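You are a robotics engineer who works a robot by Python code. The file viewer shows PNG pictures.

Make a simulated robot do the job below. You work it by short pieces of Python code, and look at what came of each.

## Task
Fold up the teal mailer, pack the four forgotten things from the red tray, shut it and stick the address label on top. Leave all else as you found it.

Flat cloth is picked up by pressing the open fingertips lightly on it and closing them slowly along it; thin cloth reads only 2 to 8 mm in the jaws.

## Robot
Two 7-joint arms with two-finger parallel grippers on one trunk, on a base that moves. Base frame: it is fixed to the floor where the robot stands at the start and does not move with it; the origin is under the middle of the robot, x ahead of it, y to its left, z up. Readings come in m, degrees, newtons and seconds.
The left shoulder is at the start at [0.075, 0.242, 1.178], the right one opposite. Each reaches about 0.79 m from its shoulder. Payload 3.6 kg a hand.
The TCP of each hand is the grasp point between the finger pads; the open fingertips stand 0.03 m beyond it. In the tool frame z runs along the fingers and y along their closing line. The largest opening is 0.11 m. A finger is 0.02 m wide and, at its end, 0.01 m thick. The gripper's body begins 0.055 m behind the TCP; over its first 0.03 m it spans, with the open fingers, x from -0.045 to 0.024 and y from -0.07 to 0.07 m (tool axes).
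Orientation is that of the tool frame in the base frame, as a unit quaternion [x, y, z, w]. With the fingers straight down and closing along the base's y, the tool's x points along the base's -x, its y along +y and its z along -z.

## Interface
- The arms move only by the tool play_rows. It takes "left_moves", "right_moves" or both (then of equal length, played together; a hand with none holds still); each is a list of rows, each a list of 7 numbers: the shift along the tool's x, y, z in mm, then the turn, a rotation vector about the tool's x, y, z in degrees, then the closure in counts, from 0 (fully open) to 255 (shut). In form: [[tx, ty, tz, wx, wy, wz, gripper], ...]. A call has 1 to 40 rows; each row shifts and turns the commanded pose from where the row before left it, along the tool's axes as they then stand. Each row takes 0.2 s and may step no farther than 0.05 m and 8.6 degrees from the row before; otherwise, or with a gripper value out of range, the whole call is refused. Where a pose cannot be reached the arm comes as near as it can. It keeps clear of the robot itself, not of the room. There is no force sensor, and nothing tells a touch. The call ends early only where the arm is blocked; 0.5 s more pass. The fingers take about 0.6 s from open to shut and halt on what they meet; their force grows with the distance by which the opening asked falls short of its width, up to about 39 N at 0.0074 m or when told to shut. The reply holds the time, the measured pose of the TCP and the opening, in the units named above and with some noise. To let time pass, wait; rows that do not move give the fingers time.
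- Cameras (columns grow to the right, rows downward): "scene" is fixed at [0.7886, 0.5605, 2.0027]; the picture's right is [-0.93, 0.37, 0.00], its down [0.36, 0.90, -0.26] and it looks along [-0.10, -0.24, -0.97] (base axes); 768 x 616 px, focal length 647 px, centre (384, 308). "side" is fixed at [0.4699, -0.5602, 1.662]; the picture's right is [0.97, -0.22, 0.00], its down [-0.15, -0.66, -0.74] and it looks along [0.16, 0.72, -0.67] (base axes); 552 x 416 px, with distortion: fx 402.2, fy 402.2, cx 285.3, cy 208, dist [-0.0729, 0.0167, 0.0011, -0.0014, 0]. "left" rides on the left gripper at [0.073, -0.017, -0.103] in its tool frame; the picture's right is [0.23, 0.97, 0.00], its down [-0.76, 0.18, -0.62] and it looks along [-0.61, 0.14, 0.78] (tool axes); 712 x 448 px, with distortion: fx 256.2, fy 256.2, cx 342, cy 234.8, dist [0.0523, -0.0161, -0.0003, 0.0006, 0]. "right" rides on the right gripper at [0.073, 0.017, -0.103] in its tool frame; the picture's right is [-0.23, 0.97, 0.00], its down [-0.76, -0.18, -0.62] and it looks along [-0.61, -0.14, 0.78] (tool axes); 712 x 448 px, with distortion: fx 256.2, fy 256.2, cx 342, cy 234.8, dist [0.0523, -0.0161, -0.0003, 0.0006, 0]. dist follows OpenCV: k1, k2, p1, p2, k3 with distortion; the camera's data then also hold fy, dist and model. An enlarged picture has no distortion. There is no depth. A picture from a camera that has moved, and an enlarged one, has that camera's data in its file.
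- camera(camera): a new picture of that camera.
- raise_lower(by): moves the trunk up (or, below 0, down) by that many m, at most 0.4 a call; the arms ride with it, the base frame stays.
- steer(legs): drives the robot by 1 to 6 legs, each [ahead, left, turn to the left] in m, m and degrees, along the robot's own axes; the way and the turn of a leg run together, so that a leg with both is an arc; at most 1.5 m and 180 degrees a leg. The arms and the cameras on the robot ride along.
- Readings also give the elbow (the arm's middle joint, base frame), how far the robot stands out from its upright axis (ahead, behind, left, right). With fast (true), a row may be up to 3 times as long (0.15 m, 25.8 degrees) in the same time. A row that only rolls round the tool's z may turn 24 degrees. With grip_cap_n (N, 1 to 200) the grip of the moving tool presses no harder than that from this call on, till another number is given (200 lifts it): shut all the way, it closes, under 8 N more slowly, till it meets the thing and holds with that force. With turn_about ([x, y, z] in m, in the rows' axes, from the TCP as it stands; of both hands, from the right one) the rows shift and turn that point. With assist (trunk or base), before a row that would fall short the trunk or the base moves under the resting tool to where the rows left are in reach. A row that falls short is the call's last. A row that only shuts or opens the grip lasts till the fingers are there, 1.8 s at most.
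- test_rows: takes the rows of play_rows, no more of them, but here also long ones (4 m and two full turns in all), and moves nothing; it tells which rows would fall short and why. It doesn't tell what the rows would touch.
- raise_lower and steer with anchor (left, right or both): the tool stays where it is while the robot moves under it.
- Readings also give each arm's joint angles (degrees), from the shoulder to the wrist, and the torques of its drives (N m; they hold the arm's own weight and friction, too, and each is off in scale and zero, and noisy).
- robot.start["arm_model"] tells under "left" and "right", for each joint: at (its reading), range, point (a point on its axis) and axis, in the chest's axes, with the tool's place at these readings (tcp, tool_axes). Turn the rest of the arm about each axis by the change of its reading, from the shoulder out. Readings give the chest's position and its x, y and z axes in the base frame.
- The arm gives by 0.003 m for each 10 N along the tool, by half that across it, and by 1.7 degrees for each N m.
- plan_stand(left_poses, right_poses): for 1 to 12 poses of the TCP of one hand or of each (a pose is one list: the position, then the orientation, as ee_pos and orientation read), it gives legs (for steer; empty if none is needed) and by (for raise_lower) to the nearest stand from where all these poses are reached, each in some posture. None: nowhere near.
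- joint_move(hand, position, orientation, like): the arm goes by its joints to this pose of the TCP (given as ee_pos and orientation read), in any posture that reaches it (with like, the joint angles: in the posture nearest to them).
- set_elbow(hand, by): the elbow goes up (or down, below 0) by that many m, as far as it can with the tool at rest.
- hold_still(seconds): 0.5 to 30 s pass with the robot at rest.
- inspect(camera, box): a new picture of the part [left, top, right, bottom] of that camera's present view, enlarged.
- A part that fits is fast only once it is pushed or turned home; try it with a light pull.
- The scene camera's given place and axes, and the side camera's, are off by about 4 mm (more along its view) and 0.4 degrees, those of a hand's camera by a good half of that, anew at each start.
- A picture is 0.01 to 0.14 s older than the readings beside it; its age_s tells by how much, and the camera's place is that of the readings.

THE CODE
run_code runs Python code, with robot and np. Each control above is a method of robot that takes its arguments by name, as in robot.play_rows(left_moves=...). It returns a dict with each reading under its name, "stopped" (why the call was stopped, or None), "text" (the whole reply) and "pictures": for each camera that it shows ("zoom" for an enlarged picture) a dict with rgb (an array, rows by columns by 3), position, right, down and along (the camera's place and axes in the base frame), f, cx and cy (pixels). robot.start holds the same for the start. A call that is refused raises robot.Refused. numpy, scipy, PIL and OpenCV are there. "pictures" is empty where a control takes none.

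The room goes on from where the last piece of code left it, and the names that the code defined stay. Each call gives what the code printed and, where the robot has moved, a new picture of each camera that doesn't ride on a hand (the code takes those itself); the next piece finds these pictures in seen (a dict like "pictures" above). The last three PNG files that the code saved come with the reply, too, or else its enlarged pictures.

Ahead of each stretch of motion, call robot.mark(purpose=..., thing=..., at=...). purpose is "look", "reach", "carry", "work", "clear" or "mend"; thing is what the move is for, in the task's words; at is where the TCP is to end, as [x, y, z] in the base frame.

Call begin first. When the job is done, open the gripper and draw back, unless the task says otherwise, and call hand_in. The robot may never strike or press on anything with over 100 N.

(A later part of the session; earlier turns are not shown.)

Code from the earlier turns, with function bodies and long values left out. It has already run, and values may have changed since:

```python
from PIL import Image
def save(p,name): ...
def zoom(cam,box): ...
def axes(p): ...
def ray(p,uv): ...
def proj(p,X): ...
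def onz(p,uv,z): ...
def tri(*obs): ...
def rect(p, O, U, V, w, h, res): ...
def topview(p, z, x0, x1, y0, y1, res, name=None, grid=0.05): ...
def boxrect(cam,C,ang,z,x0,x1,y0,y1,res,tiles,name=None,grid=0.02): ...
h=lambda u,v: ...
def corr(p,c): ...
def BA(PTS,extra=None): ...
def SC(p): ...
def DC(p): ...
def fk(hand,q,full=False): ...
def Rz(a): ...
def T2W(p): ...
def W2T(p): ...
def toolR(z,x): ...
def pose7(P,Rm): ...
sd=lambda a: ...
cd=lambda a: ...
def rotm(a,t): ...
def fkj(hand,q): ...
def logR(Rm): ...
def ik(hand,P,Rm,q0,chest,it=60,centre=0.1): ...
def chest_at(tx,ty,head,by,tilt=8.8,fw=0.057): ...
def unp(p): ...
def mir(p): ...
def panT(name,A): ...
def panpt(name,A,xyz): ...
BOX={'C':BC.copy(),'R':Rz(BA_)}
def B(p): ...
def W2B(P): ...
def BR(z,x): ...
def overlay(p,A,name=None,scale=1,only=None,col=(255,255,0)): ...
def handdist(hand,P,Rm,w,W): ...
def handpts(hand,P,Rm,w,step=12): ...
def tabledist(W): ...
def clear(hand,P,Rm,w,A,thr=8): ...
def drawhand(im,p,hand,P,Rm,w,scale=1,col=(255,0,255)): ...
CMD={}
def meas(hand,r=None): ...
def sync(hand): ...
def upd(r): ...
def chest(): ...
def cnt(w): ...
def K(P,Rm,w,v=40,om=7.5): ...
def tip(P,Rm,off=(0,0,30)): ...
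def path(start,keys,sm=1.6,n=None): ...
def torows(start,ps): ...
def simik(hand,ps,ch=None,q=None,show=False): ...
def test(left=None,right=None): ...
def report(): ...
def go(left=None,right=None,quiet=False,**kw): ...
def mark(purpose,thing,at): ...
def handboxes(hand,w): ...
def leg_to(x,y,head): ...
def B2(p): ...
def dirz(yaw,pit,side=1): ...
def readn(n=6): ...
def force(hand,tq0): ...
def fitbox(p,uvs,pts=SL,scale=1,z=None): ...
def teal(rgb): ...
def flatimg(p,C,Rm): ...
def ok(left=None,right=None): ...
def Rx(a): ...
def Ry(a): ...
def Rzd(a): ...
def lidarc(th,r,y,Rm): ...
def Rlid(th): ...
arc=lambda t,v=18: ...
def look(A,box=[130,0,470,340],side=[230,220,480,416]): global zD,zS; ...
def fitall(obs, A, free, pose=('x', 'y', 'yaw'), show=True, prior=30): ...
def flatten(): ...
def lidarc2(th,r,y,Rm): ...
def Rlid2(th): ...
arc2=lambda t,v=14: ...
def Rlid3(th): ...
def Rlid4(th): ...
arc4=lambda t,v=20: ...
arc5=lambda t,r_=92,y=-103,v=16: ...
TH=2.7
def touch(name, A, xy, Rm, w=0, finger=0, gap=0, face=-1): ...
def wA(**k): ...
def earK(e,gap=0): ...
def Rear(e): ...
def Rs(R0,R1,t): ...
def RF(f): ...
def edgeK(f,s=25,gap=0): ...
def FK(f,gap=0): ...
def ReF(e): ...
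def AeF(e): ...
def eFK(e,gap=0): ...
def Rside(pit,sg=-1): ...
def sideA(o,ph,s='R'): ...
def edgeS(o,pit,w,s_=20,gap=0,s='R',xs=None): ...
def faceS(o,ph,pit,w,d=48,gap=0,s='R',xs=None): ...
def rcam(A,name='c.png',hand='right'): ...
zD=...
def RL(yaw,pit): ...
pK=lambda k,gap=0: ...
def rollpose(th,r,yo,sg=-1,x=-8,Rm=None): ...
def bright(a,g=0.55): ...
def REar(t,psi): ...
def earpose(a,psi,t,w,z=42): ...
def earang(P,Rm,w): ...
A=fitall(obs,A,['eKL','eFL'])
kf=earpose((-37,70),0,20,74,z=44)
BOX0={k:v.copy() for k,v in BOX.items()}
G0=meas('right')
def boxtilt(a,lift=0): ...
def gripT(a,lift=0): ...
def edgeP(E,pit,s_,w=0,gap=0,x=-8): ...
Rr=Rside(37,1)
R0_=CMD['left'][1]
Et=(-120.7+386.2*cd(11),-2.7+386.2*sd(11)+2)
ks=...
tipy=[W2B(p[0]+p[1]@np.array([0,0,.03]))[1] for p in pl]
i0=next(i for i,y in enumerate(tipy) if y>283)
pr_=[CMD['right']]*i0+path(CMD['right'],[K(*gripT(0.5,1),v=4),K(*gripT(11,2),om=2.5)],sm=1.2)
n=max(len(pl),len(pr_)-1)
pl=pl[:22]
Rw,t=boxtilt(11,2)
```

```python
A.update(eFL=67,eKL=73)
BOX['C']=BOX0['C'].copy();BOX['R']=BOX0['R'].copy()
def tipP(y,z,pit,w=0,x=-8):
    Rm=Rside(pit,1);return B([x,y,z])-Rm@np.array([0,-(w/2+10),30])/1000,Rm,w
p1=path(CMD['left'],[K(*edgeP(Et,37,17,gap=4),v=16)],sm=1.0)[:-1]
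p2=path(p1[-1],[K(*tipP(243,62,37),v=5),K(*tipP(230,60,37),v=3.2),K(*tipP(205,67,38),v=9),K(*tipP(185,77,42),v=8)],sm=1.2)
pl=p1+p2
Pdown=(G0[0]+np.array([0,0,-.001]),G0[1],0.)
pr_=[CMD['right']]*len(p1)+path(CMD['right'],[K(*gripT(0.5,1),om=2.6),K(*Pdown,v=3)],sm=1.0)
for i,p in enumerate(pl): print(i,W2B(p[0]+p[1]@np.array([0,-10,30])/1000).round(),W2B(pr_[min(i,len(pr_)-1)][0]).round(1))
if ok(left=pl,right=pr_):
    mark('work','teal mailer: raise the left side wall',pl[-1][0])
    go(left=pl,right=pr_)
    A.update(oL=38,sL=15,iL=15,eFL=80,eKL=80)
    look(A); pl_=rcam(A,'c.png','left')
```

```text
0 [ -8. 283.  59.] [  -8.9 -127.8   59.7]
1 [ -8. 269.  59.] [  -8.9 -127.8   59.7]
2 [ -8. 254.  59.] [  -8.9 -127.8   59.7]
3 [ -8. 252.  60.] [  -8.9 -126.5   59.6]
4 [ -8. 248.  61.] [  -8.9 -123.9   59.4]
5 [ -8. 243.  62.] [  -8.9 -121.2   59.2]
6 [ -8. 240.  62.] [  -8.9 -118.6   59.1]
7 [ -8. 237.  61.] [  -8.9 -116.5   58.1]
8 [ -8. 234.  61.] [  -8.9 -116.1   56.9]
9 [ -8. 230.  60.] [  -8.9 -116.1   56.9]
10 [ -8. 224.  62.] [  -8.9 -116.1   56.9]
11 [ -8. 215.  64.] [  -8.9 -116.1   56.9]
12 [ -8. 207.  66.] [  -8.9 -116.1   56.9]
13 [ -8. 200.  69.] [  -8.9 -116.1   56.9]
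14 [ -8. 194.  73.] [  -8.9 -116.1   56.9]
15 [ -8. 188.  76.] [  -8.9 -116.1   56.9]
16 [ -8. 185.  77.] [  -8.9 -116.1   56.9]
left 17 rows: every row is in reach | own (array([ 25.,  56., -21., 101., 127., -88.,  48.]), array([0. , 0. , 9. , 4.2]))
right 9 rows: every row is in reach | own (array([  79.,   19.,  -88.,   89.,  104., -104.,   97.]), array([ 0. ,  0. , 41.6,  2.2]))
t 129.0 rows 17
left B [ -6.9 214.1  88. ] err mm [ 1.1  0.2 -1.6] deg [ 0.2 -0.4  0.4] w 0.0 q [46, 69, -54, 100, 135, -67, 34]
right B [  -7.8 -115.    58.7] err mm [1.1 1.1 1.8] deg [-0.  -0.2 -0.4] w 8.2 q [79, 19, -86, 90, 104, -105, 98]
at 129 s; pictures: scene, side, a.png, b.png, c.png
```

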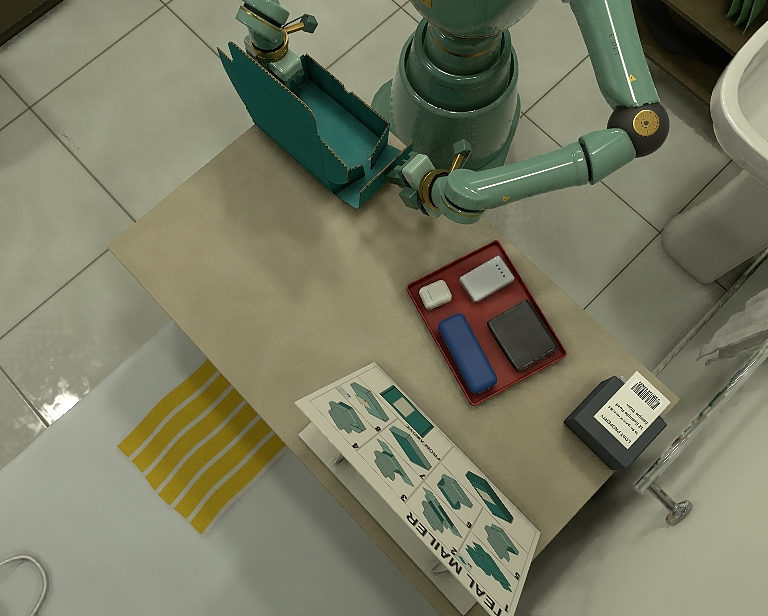

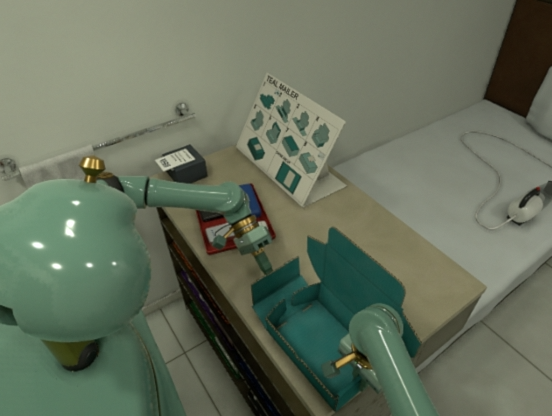

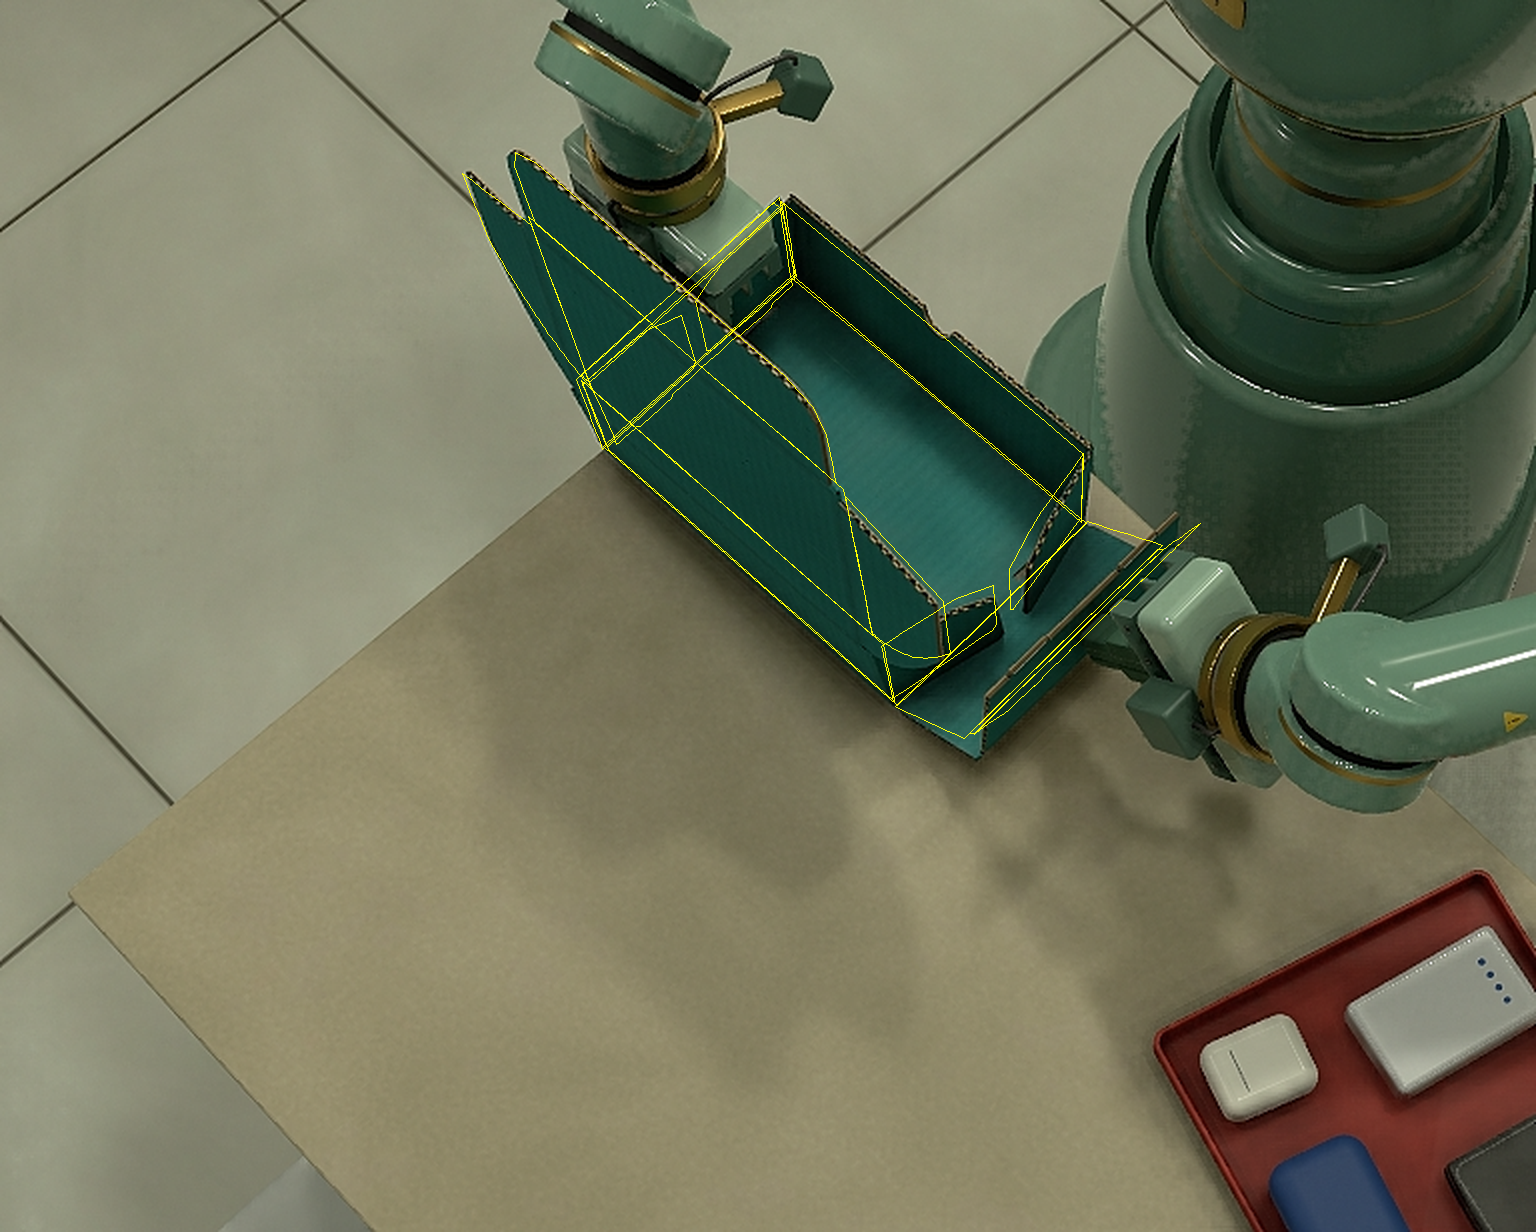

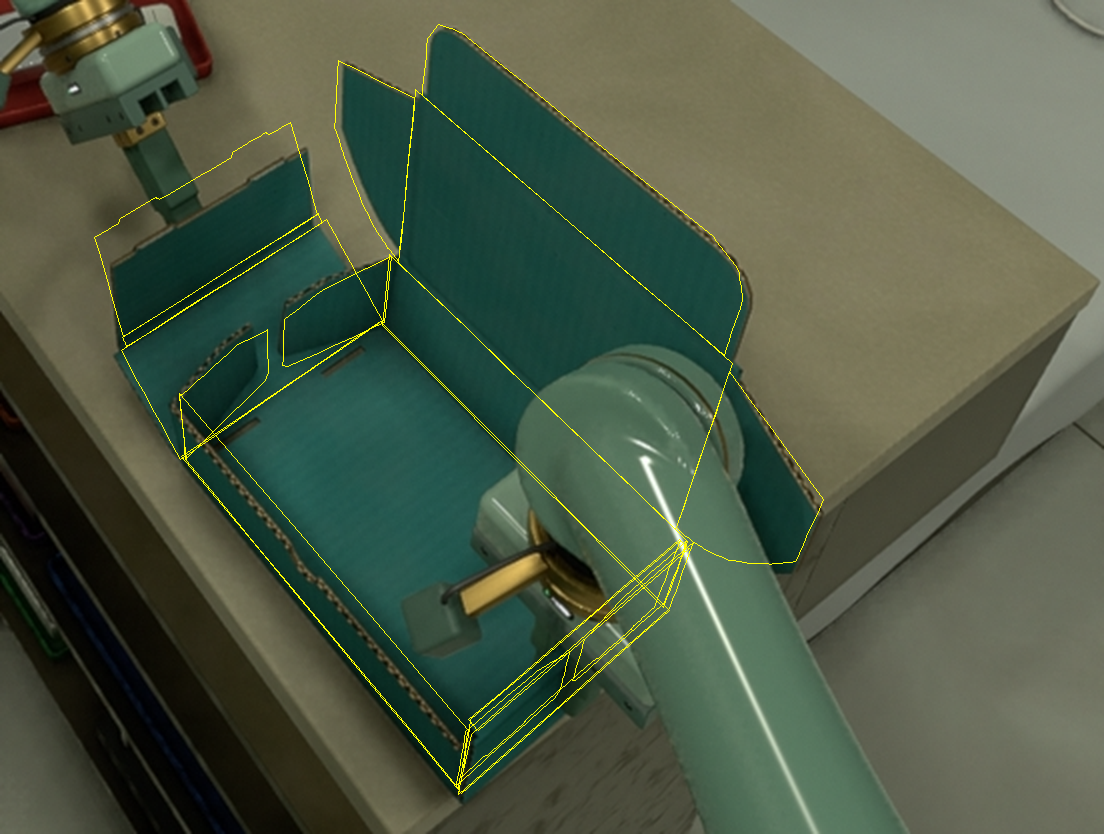

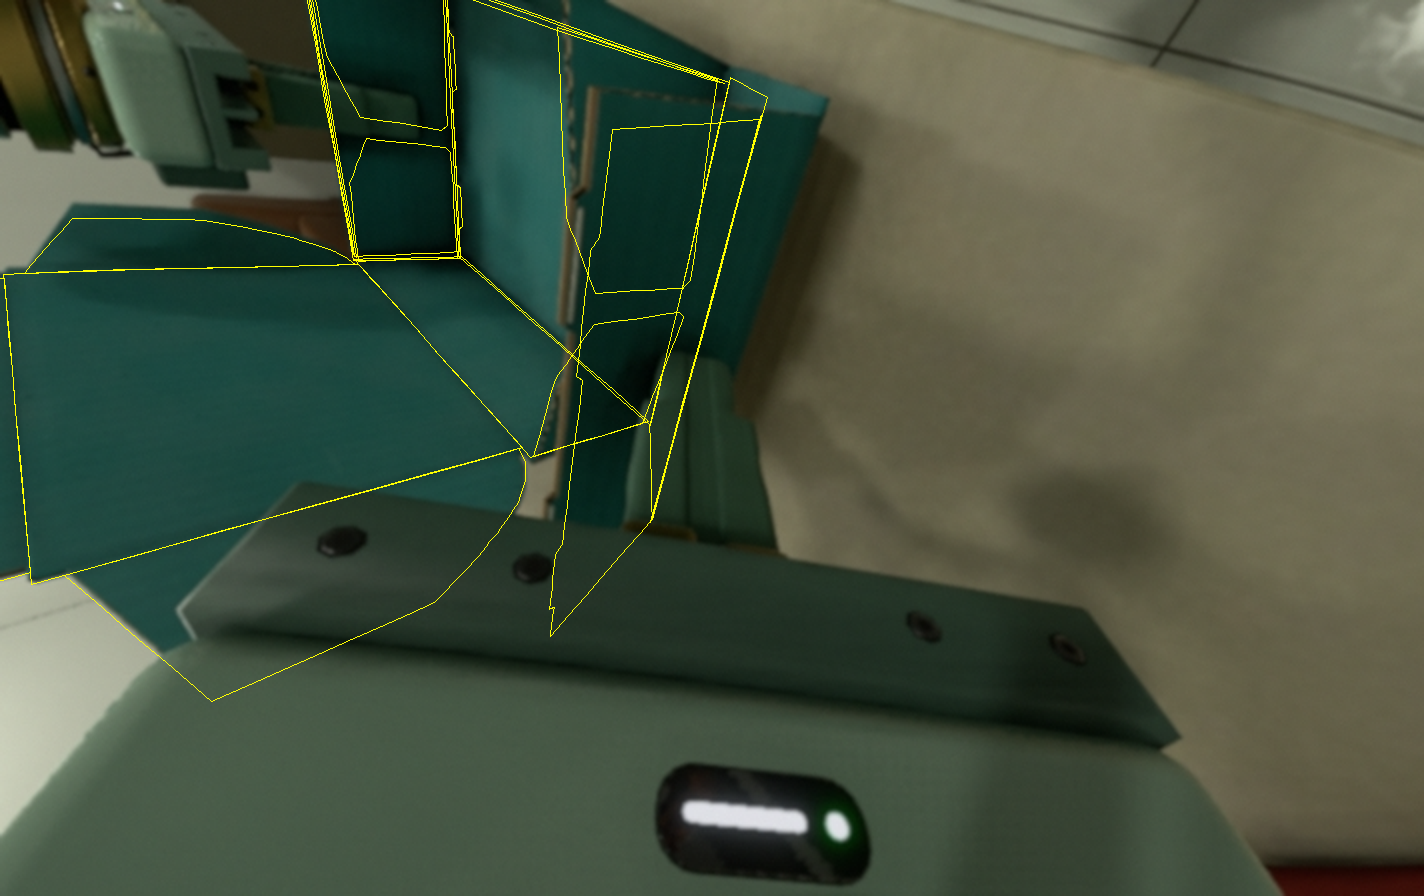

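```python
A.update(oL=21,sL=35,iL=35,eFL=68,eKL=73,F=85)
obs=[(zS,2,'iL',(-71,265.5,-TH/2),(1177,514)),(zS,2,'iL',(71,265.5,-TH/2),(989,695)),(zS,2,'oL',(76.5,189.5,-TH),(977,759)),(zS,2,'oL',(76.5,118,-TH),(896,709)),
     (zS,2,'F',(-147.5,-115,-TH/2),(792,197)),(zS,2,'F',(-147.5,115,-TH/2),(1090,450)),(zS,2,'eFL',(-84,187,-TH/2),(1027,611)),(zS,2,'eFL',(-130,187,-TH/2),(1029,571)),(zS,2,'eKL',(130,187,-TH/2),(993,598)),(zS,2,'eKL',(84,187,-TH/2),(1002,635)),
     (zS,2,'wL',(269,169,-TH/2),(940,614)),(zS,2,'wR',(269,-169,-TH/2),(467,173)),
     (zD,2,'iL',(-71,265.5,-TH/2),(111,268)),(zD,2,'iL',(71,265.5,-TH/2),(305,149)),(zD,2,'oL',(-76.5,189.5,-TH/2),(114,355)),(zD,2,'F',(-147.5,-115,-TH/2),(463,746)),(zD,2,'F',(-147.5,115,-TH/2),(172,408)),
     (zD,2,'eFL',(-130,187,-TH/2),(250,326)),(zD,2,'eKL',(130,187,-TH/2),(285,303)),(zD,2,'wL',(269,169,-TH/2),(343,63)),
     (pl_,2,'iL',(-71,265.5,-TH/2),(592,88)),(pl_,2,'oL',(-76.5,189.5,-TH),(828,99))]
A=fitall(obs,A,['oL','sL','iL','F','K','eFL','eKL','lid','wR'],pose=('x','y','yaw','roll'))
for n,sg in (('eFL',-1),('eKL',1)):
    q=panpt(n,A,[sg*80,184,-TH])[0];print(n,q.round(1),np.degrees(np.arctan2(q[2],q[1]-118)).round(1))
z=zoom('scene',[310,100,410,200]);Image.fromarray(bright(z['rgb'],.7)).save('a.png')
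z=zoom('side',[245,245,345,345]);Image.fromarray(bright(z['rgb'],.7)).save('b.png')
z=zoom('right',[600,0,712,260]);Image.fromarray(bright(z['rgb'],.7)).save('c.png')
```

```text
pose {'x': -0.7, 'y': -2.3, 'yaw': 0.3, 'roll': -1.0} {'K': 83.2, 'wR': 10.7, 'lid': 7.8, 'eKL': 74.3, 'eKR': 90.0, 'F': 86.0, 'eFL': 73.5, 'eFR': 90.0, 'oR': 90.0, 'sR': 90.0, 'iR': 90.0, 'oL': 27.5, 'sL': 54.8, 'iL': 5.1} T [0.107  0.1118 0.803 ] yaw 25.3 
res [[0.0, -7.0], [-0.0, -3.0], [4.0, -4.0], [4.0, -3.0], [-5.0, -5.0], [0.0, -3.0], [-1.0, 1.0], [0.0, -2.0], [2.0, -1.0], [2.0, -6.0], [-0.0, -1.0], [-0.0, -0.0], [-1.0, 1.0], [-0.0, 1.0], [1.0, 4.0], [-1.0, -8.0], [-0.0, -4.0], [-1.0, 0.0], [-1.0, -2.0], [-1.0, -3.0], [2.0, 3.0], [-3.0, 10.0]]
eFL [-11.3 136.4   7.2] 21.5
eKL [ 11.5 135.5  10.4] 30.8
at 129 s; pictures: a.png, b.png, c.png
```

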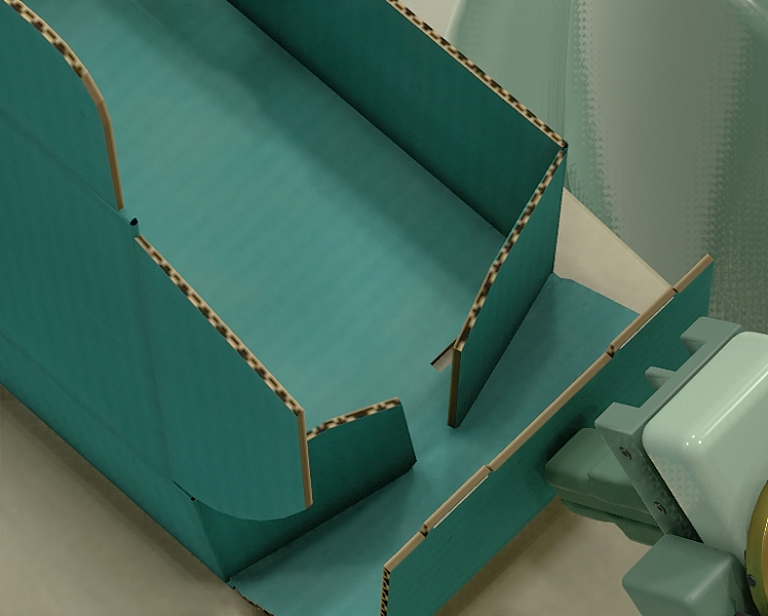

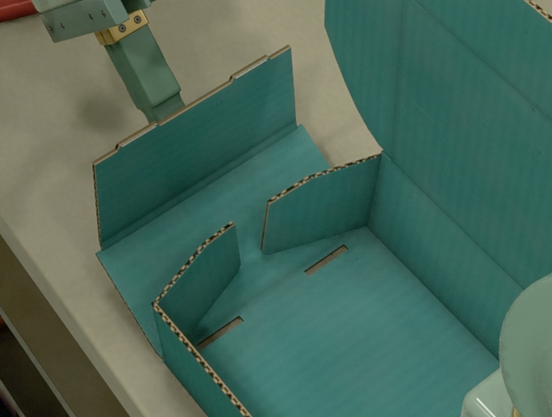

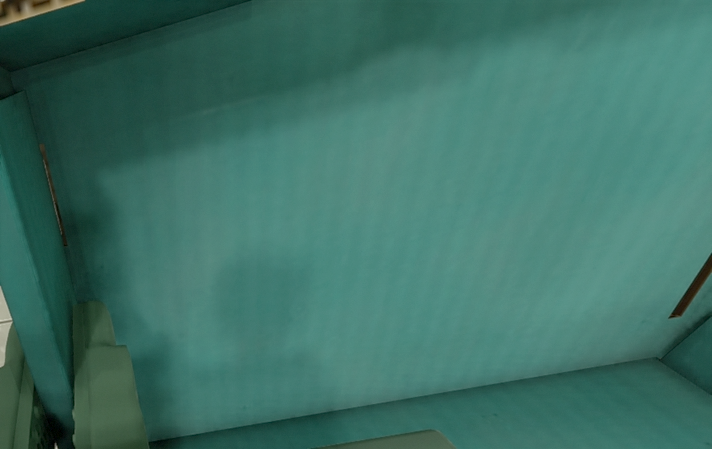

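```python
BOX['C']=BOX0['C'].copy();BOX['R']=BOX0['R'].copy()
A.update(K=87,lid=2,wR=4,sL=30,iL=30)
pl=path(CMD['left'],[K(*tipP(172,78,44),v=6),K(*tipP(160,84,47),v=6)],sm=1.0)
if ok(left=pl):
    mark('work','teal mailer: raise the left side wall',pl[-1][0])
    go(left=pl)
    A.update(oL=50,sL=28,iL=28,eFL=84,eKL=84)
    look(A); pl_=rcam(A,'c.png','left')
```

```text
left 6 rows: every row is in reach | own (array([ 46.,  65., -50., 105., 125., -72.,  49.]), array([ 0. ,  0. , 29.5,  3. ]))
t 130.5 rows 6
left B [ -7.  189.4  96.9] err mm [ 1.   1.6 -2.2] deg [-0.1 -0.2  0.5] w 0.0 q [51, 67, -57, 105, 126, -68, 46]
right B [  -7.8 -114.6   58.7] err mm [1.1 1.5 1.8] deg [ 0.3 -0.2 -0.1] w 8.2 q [79, 19, -86, 90, 104, -104, 97]
at 131 s; pictures: scene, side, a.png, b.png, c.png
```

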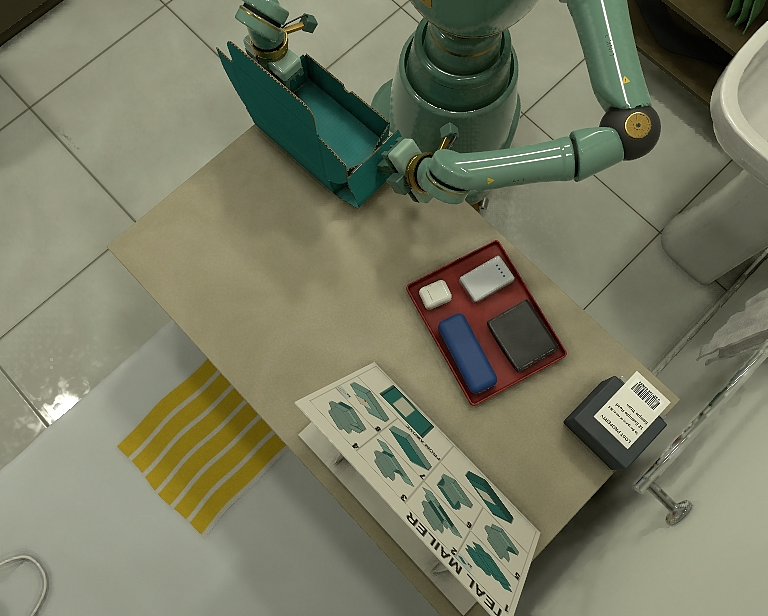

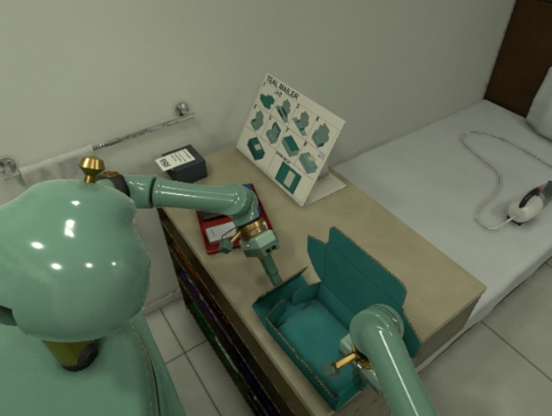

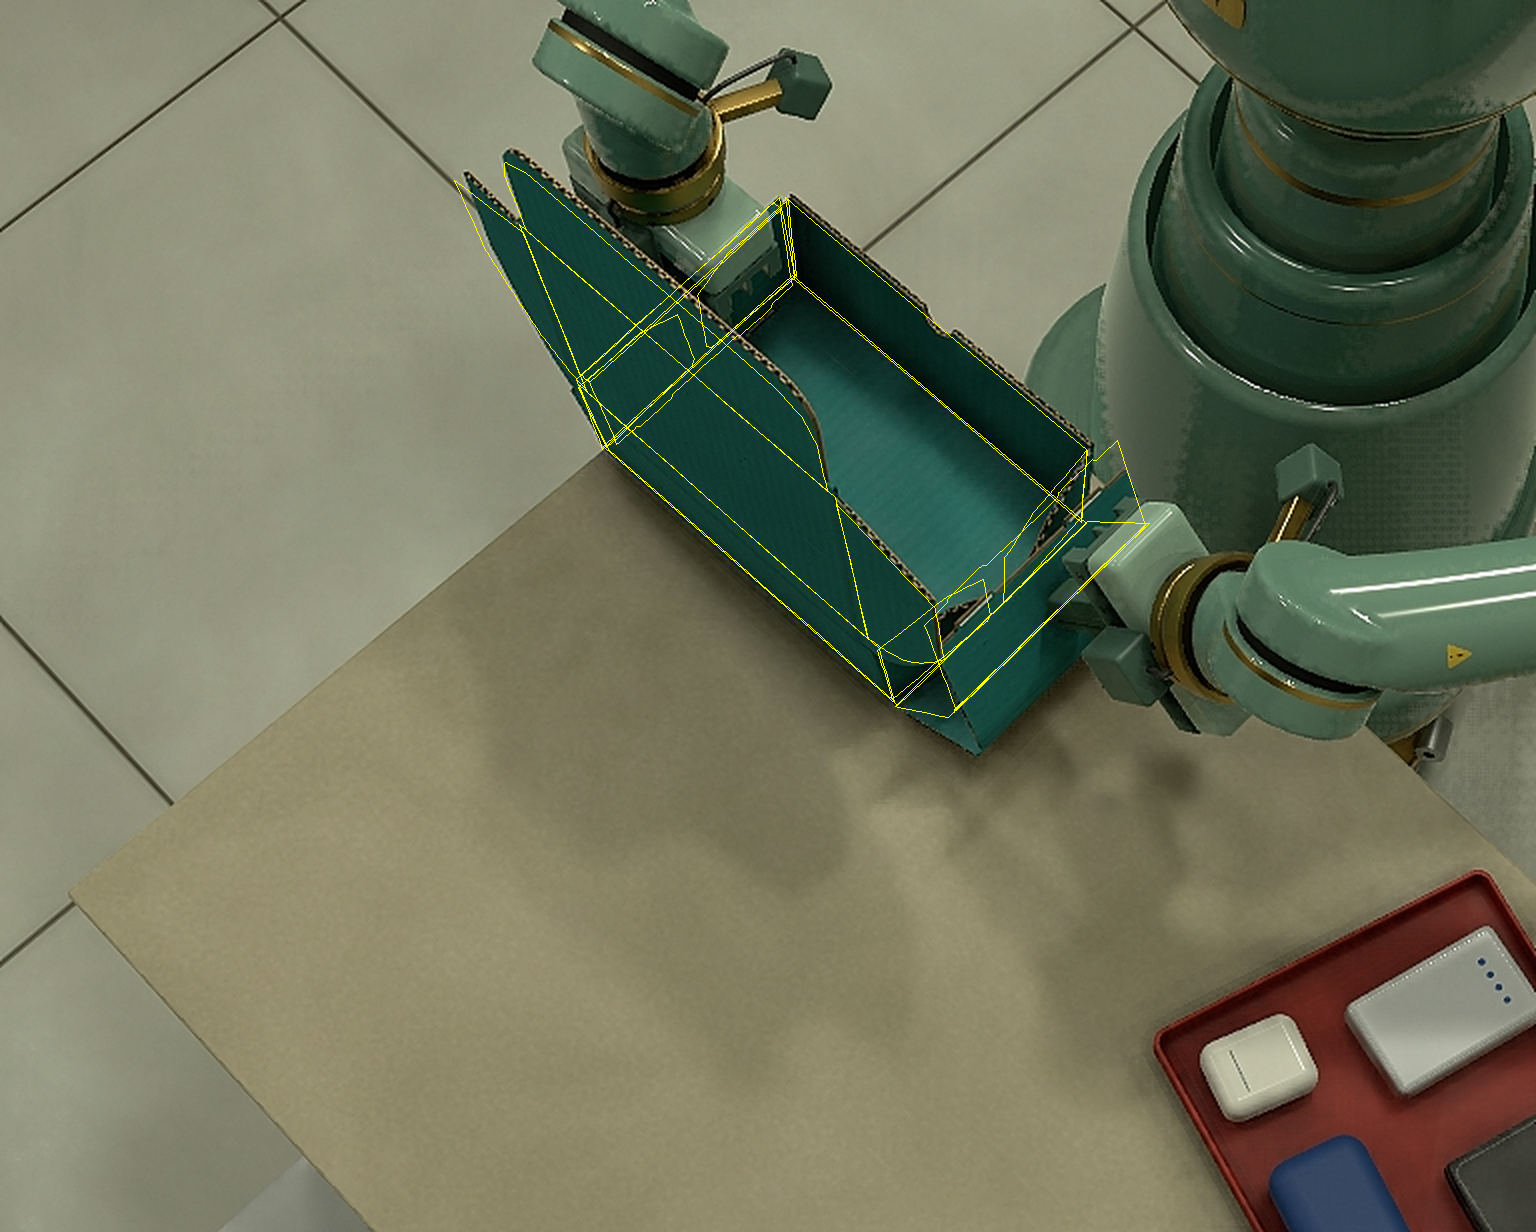

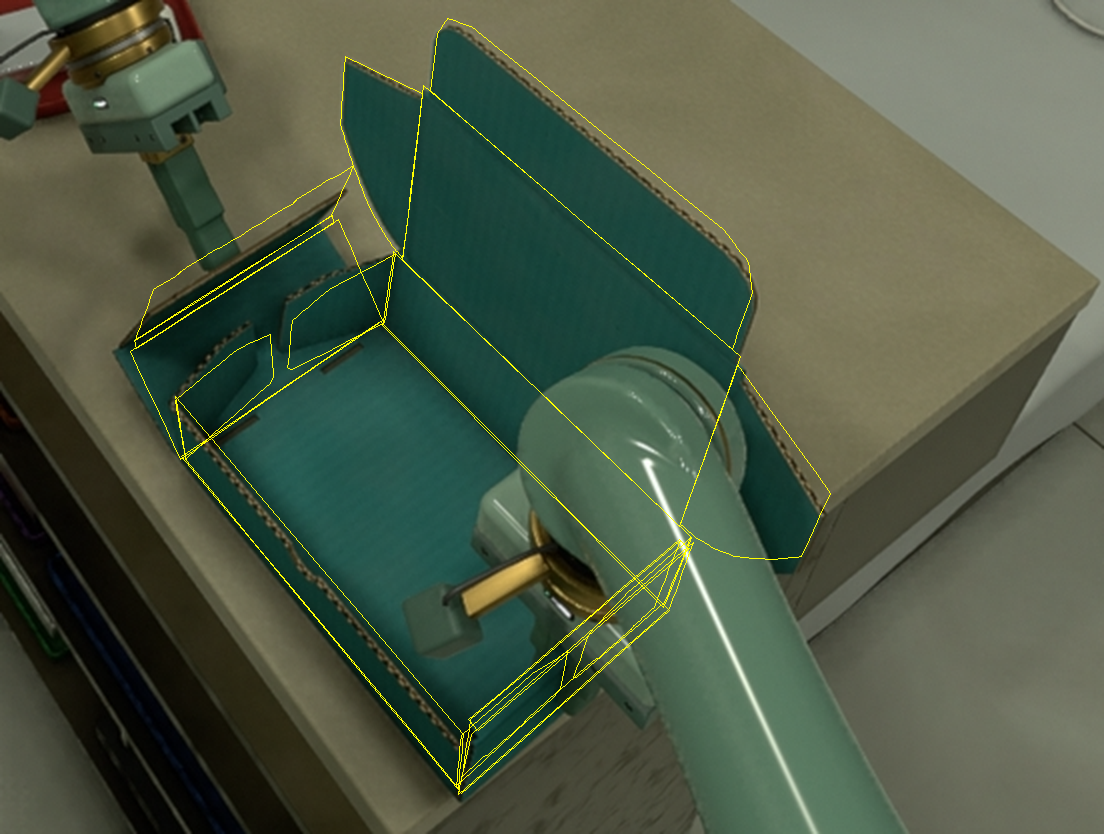

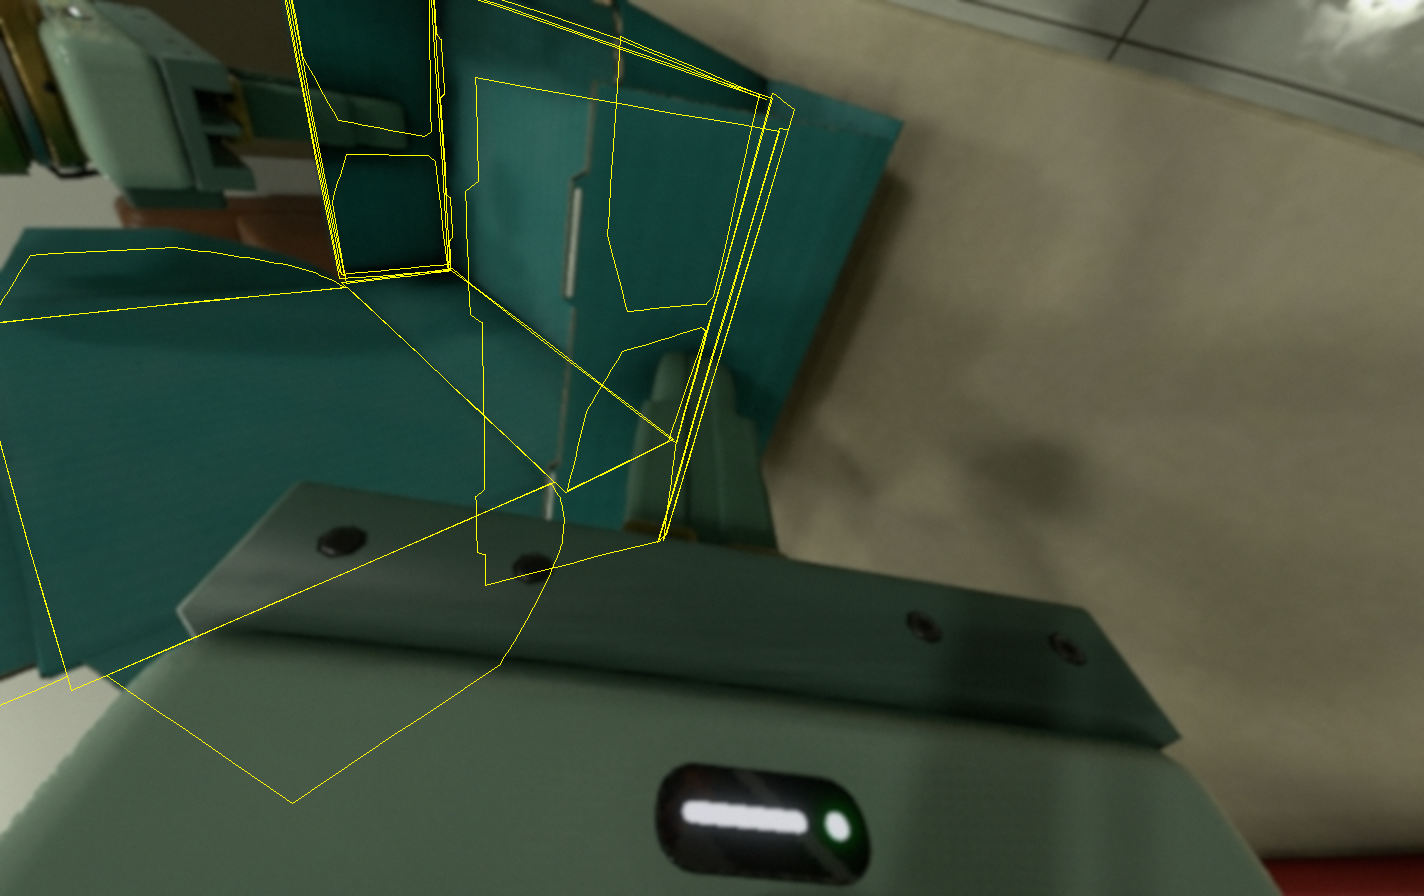

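```python
A.update(oL=27.5,sL=45,iL=45,eFL=74,eKL=74)
ks=[K(*tipP(179,64,49),v=12),K(*tipP(188,45,51),v=10),K(*tipP(187,35,52),v=6),K(*tipP(177,38,52),v=4),K(*tipP(166,55,52),v=6),K(*tipP(155,73,53),v=8)]
pl=path(CMD['left'],ks,sm=1.0)
Rpre=BOX0['R']@Rx(-1.5)@BOX0['R'].T@G0[1]
pr_=path(CMD['right'],[K(Pdown[0],Rpre,0,om=0.5)],sm=1.0)
for p in pl:
    hp=W2B(handpts('left',*p));print(W2B(p[0]+p[1]@np.array([0,-10,30])/1000).round(),hp[hp[:,2].argmin()].round())
if ok(left=pl,right=pr_):
    mark('work','teal mailer: raise the left side wall',pl[-1][0])
    go(left=pl,right=pr_)
    A.update(oL=58,sL=20,iL=20,eFL=86,eKL=86)
    look(A); pl_=rcam(A,'c.png','left')
```

```text
[ -8. 164.  80.] [  2. 179.  66.]
[ -8. 172.  71.] [  2. 187.  58.]
[ -8. 180.  62.] [  2. 195.  49.]
[ -8. 184.  53.] [  2. 200.  40.]
[ -8. 188.  44.] [  2. 203.  32.]
[ -8. 187.  38.] [  2. 203.  26.]
[ -8. 185.  36.] [  2. 201.  23.]
[ -8. 181.  37.] [  2. 197.  24.]
[ -8. 178.  38.] [  2. 194.  26.]
[ -8. 174.  42.] [  2. 190.  30.]
[ -8. 171.  47.] [  2. 187.  34.]
[ -8. 168.  52.] [  2. 184.  39.]
[ -8. 165.  57.] [  2. 181.  45.]
[ -8. 161.  63.] [  2. 177.  51.]
[ -8. 157.  70.] [  2. 173.  58.]
[ -8. 155.  73.] [  2. 171.  61.]
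left 16 rows: every row is in reach | own (array([ 47.,  62., -50., 107., 118., -77.,  58.]), array([ 0. ,  0. , 37. ,  2.1]))
right 4 rows: every row is in reach | own (array([  80.,   18.,  -88.,   89.,  104., -105.,   98.]), array([ 0. ,  0. , 40.8,  0.7]))
t 134.0 rows 16
left B [ -6.5 181.7  87.6] err mm [ 1.5  0.7 -3.3] deg [-0.1 -0.2  0.4] w 0.0 q [54, 65, -59, 107, 119, -71, 55]
right B [  -8.3 -114.7   58.7] err mm [0.6 1.4 1.8] deg [ 1.  -0.2  0. ] w 8.2 q [79, 18, -87, 89, 104, -105, 98]
at 134 s; pictures: scene, side, a.png, b.png, c.png
```

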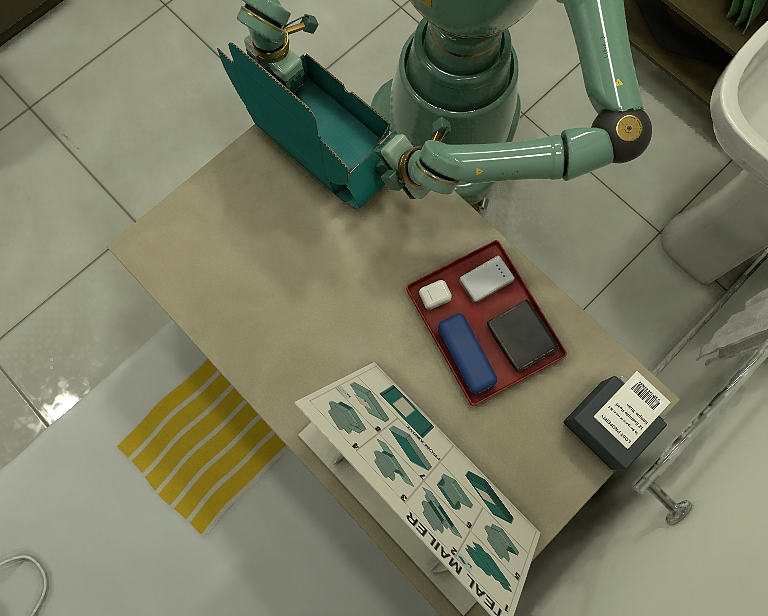

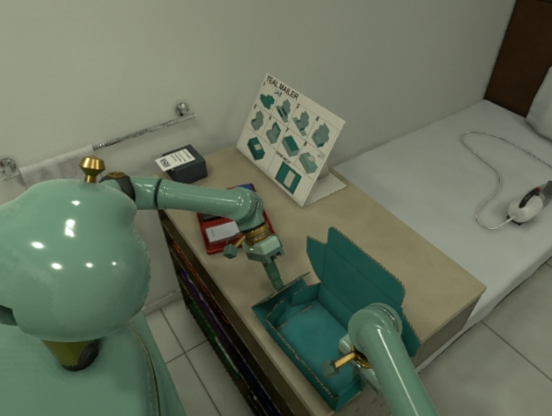

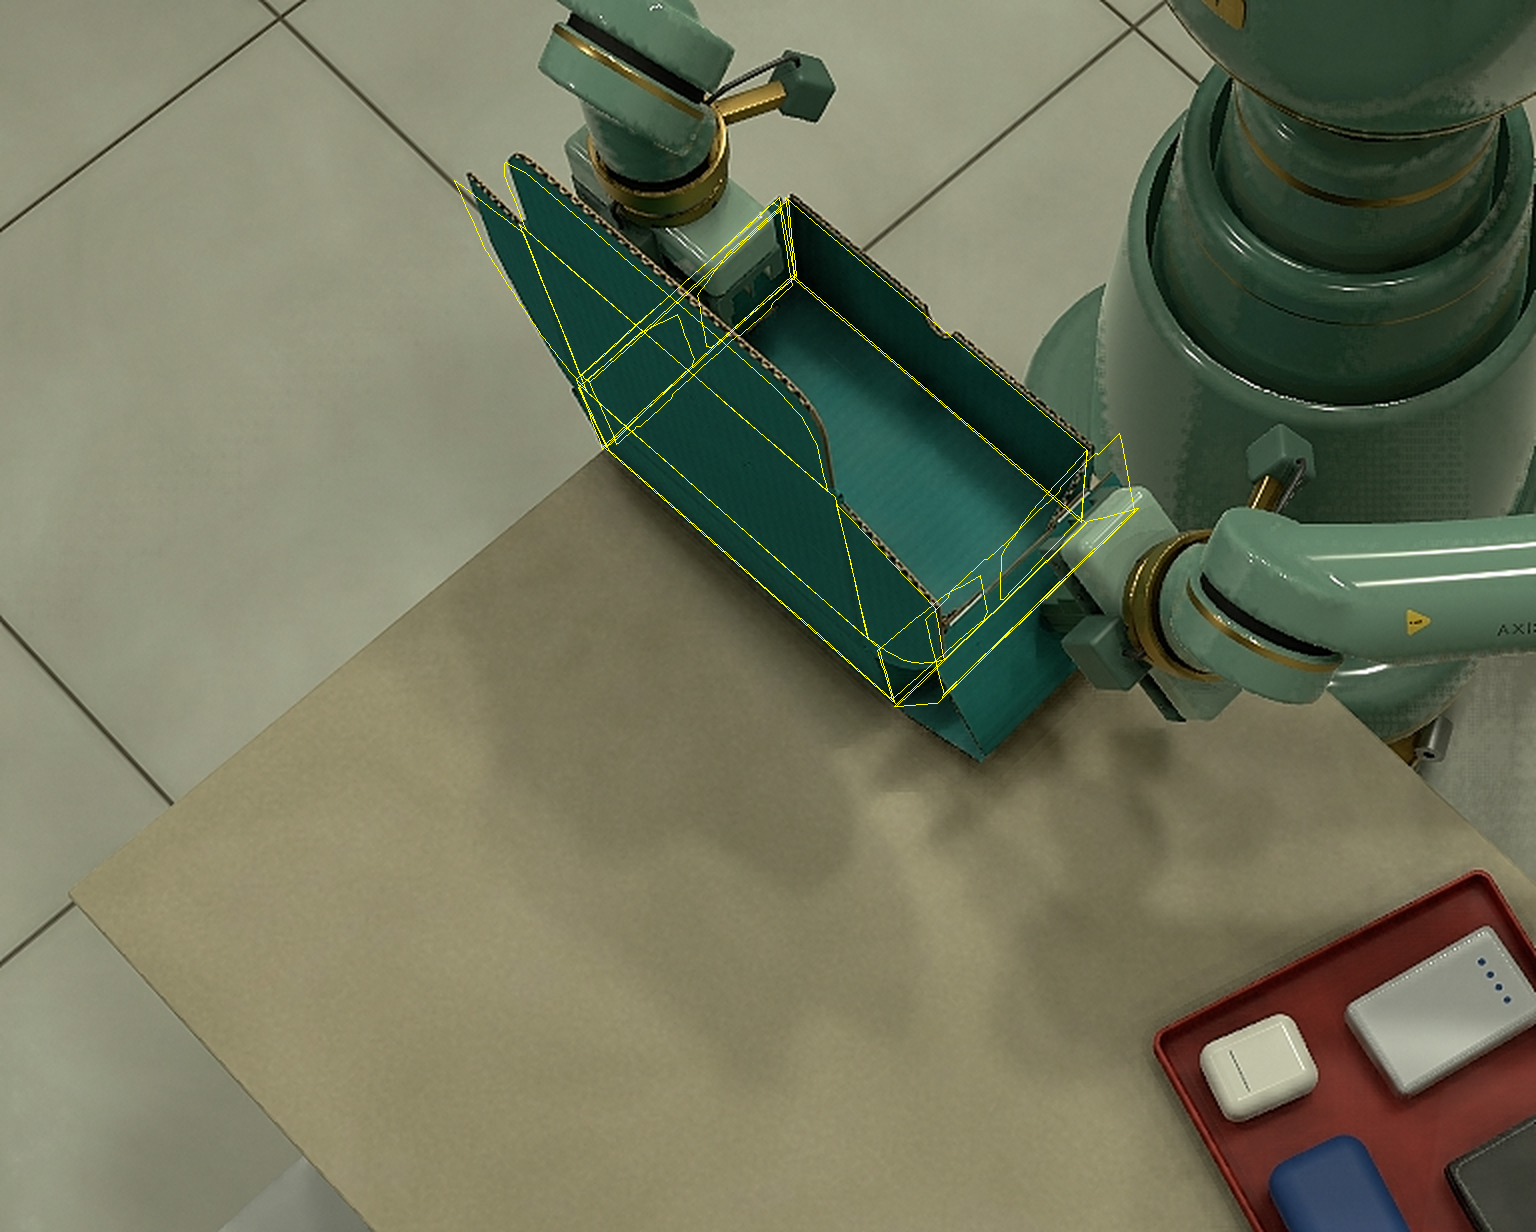

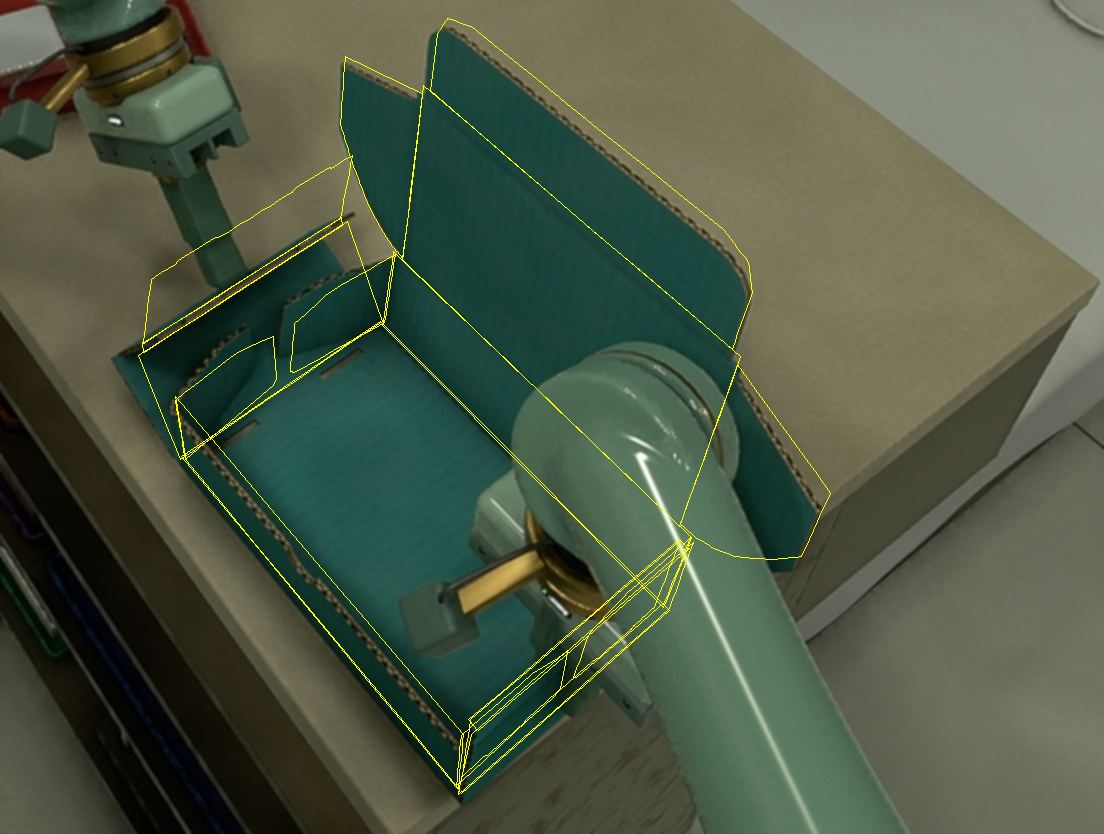

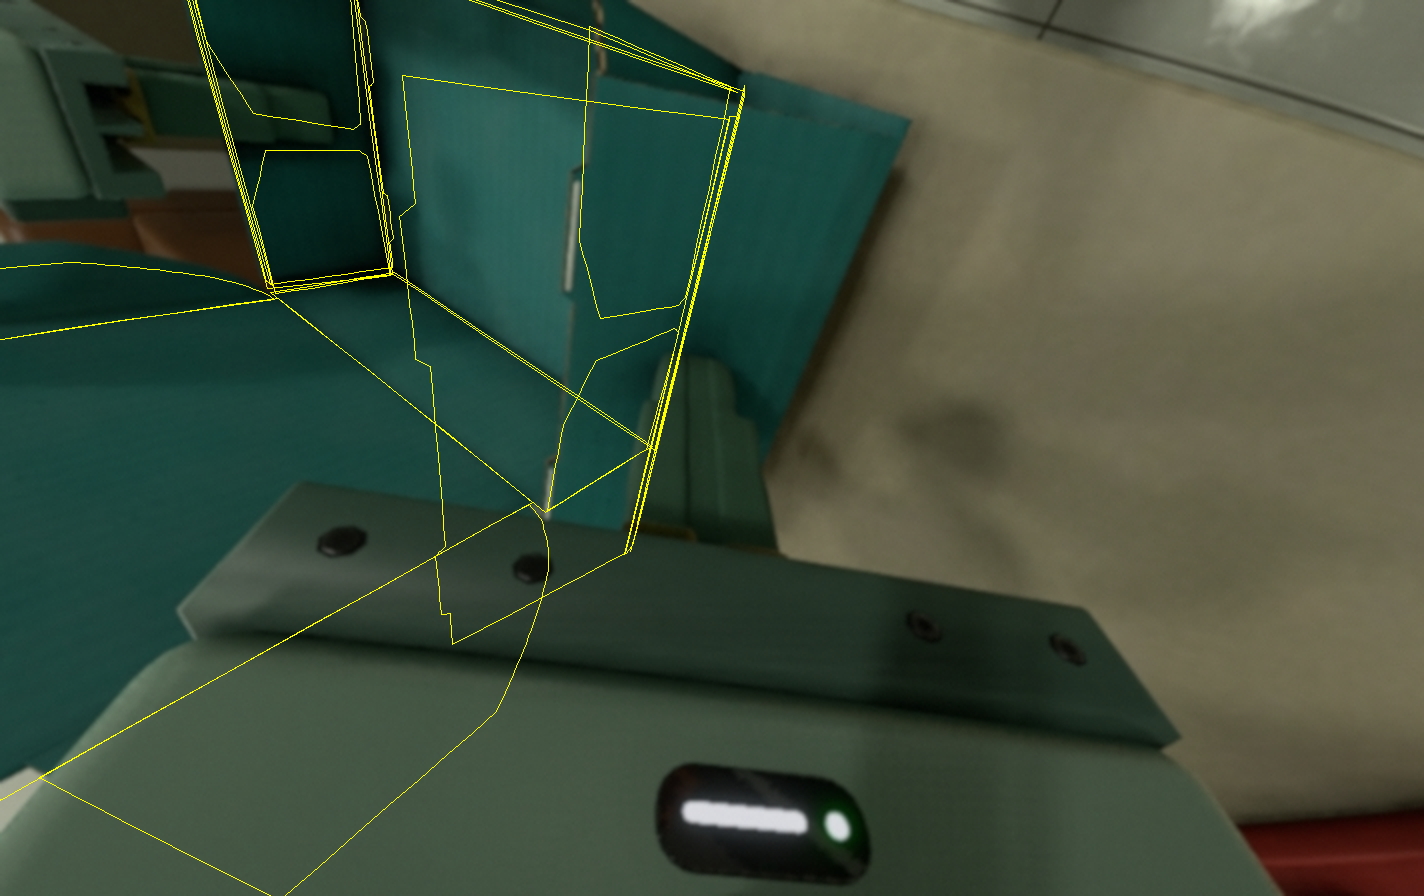

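```python
A.update(oL=23,sL=50,iL=50,eFL=71,eKL=73,K=88.7,lid=0.5,F=86,wR=8)
zS=SC(zoom('scene',[300,110,420,220]));p=dict(zS);p['rgb']=bright(zS['rgb'],.6);overlay(p,A,'a.png',2)
zD=DC(zoom('side',[240,255,332,335]));p=dict(zD);p['rgb']=bright(zD['rgb'],.6);overlay(p,A,'b.png',2)
Image.fromarray(p['rgb']).resize((p['rgb'].shape[1]*2,p['rgb'].shape[0]*2),Image.LANCZOS).save('c.png')
```

```text
at 134 s; pictures: a.png, b.png, c.png
```

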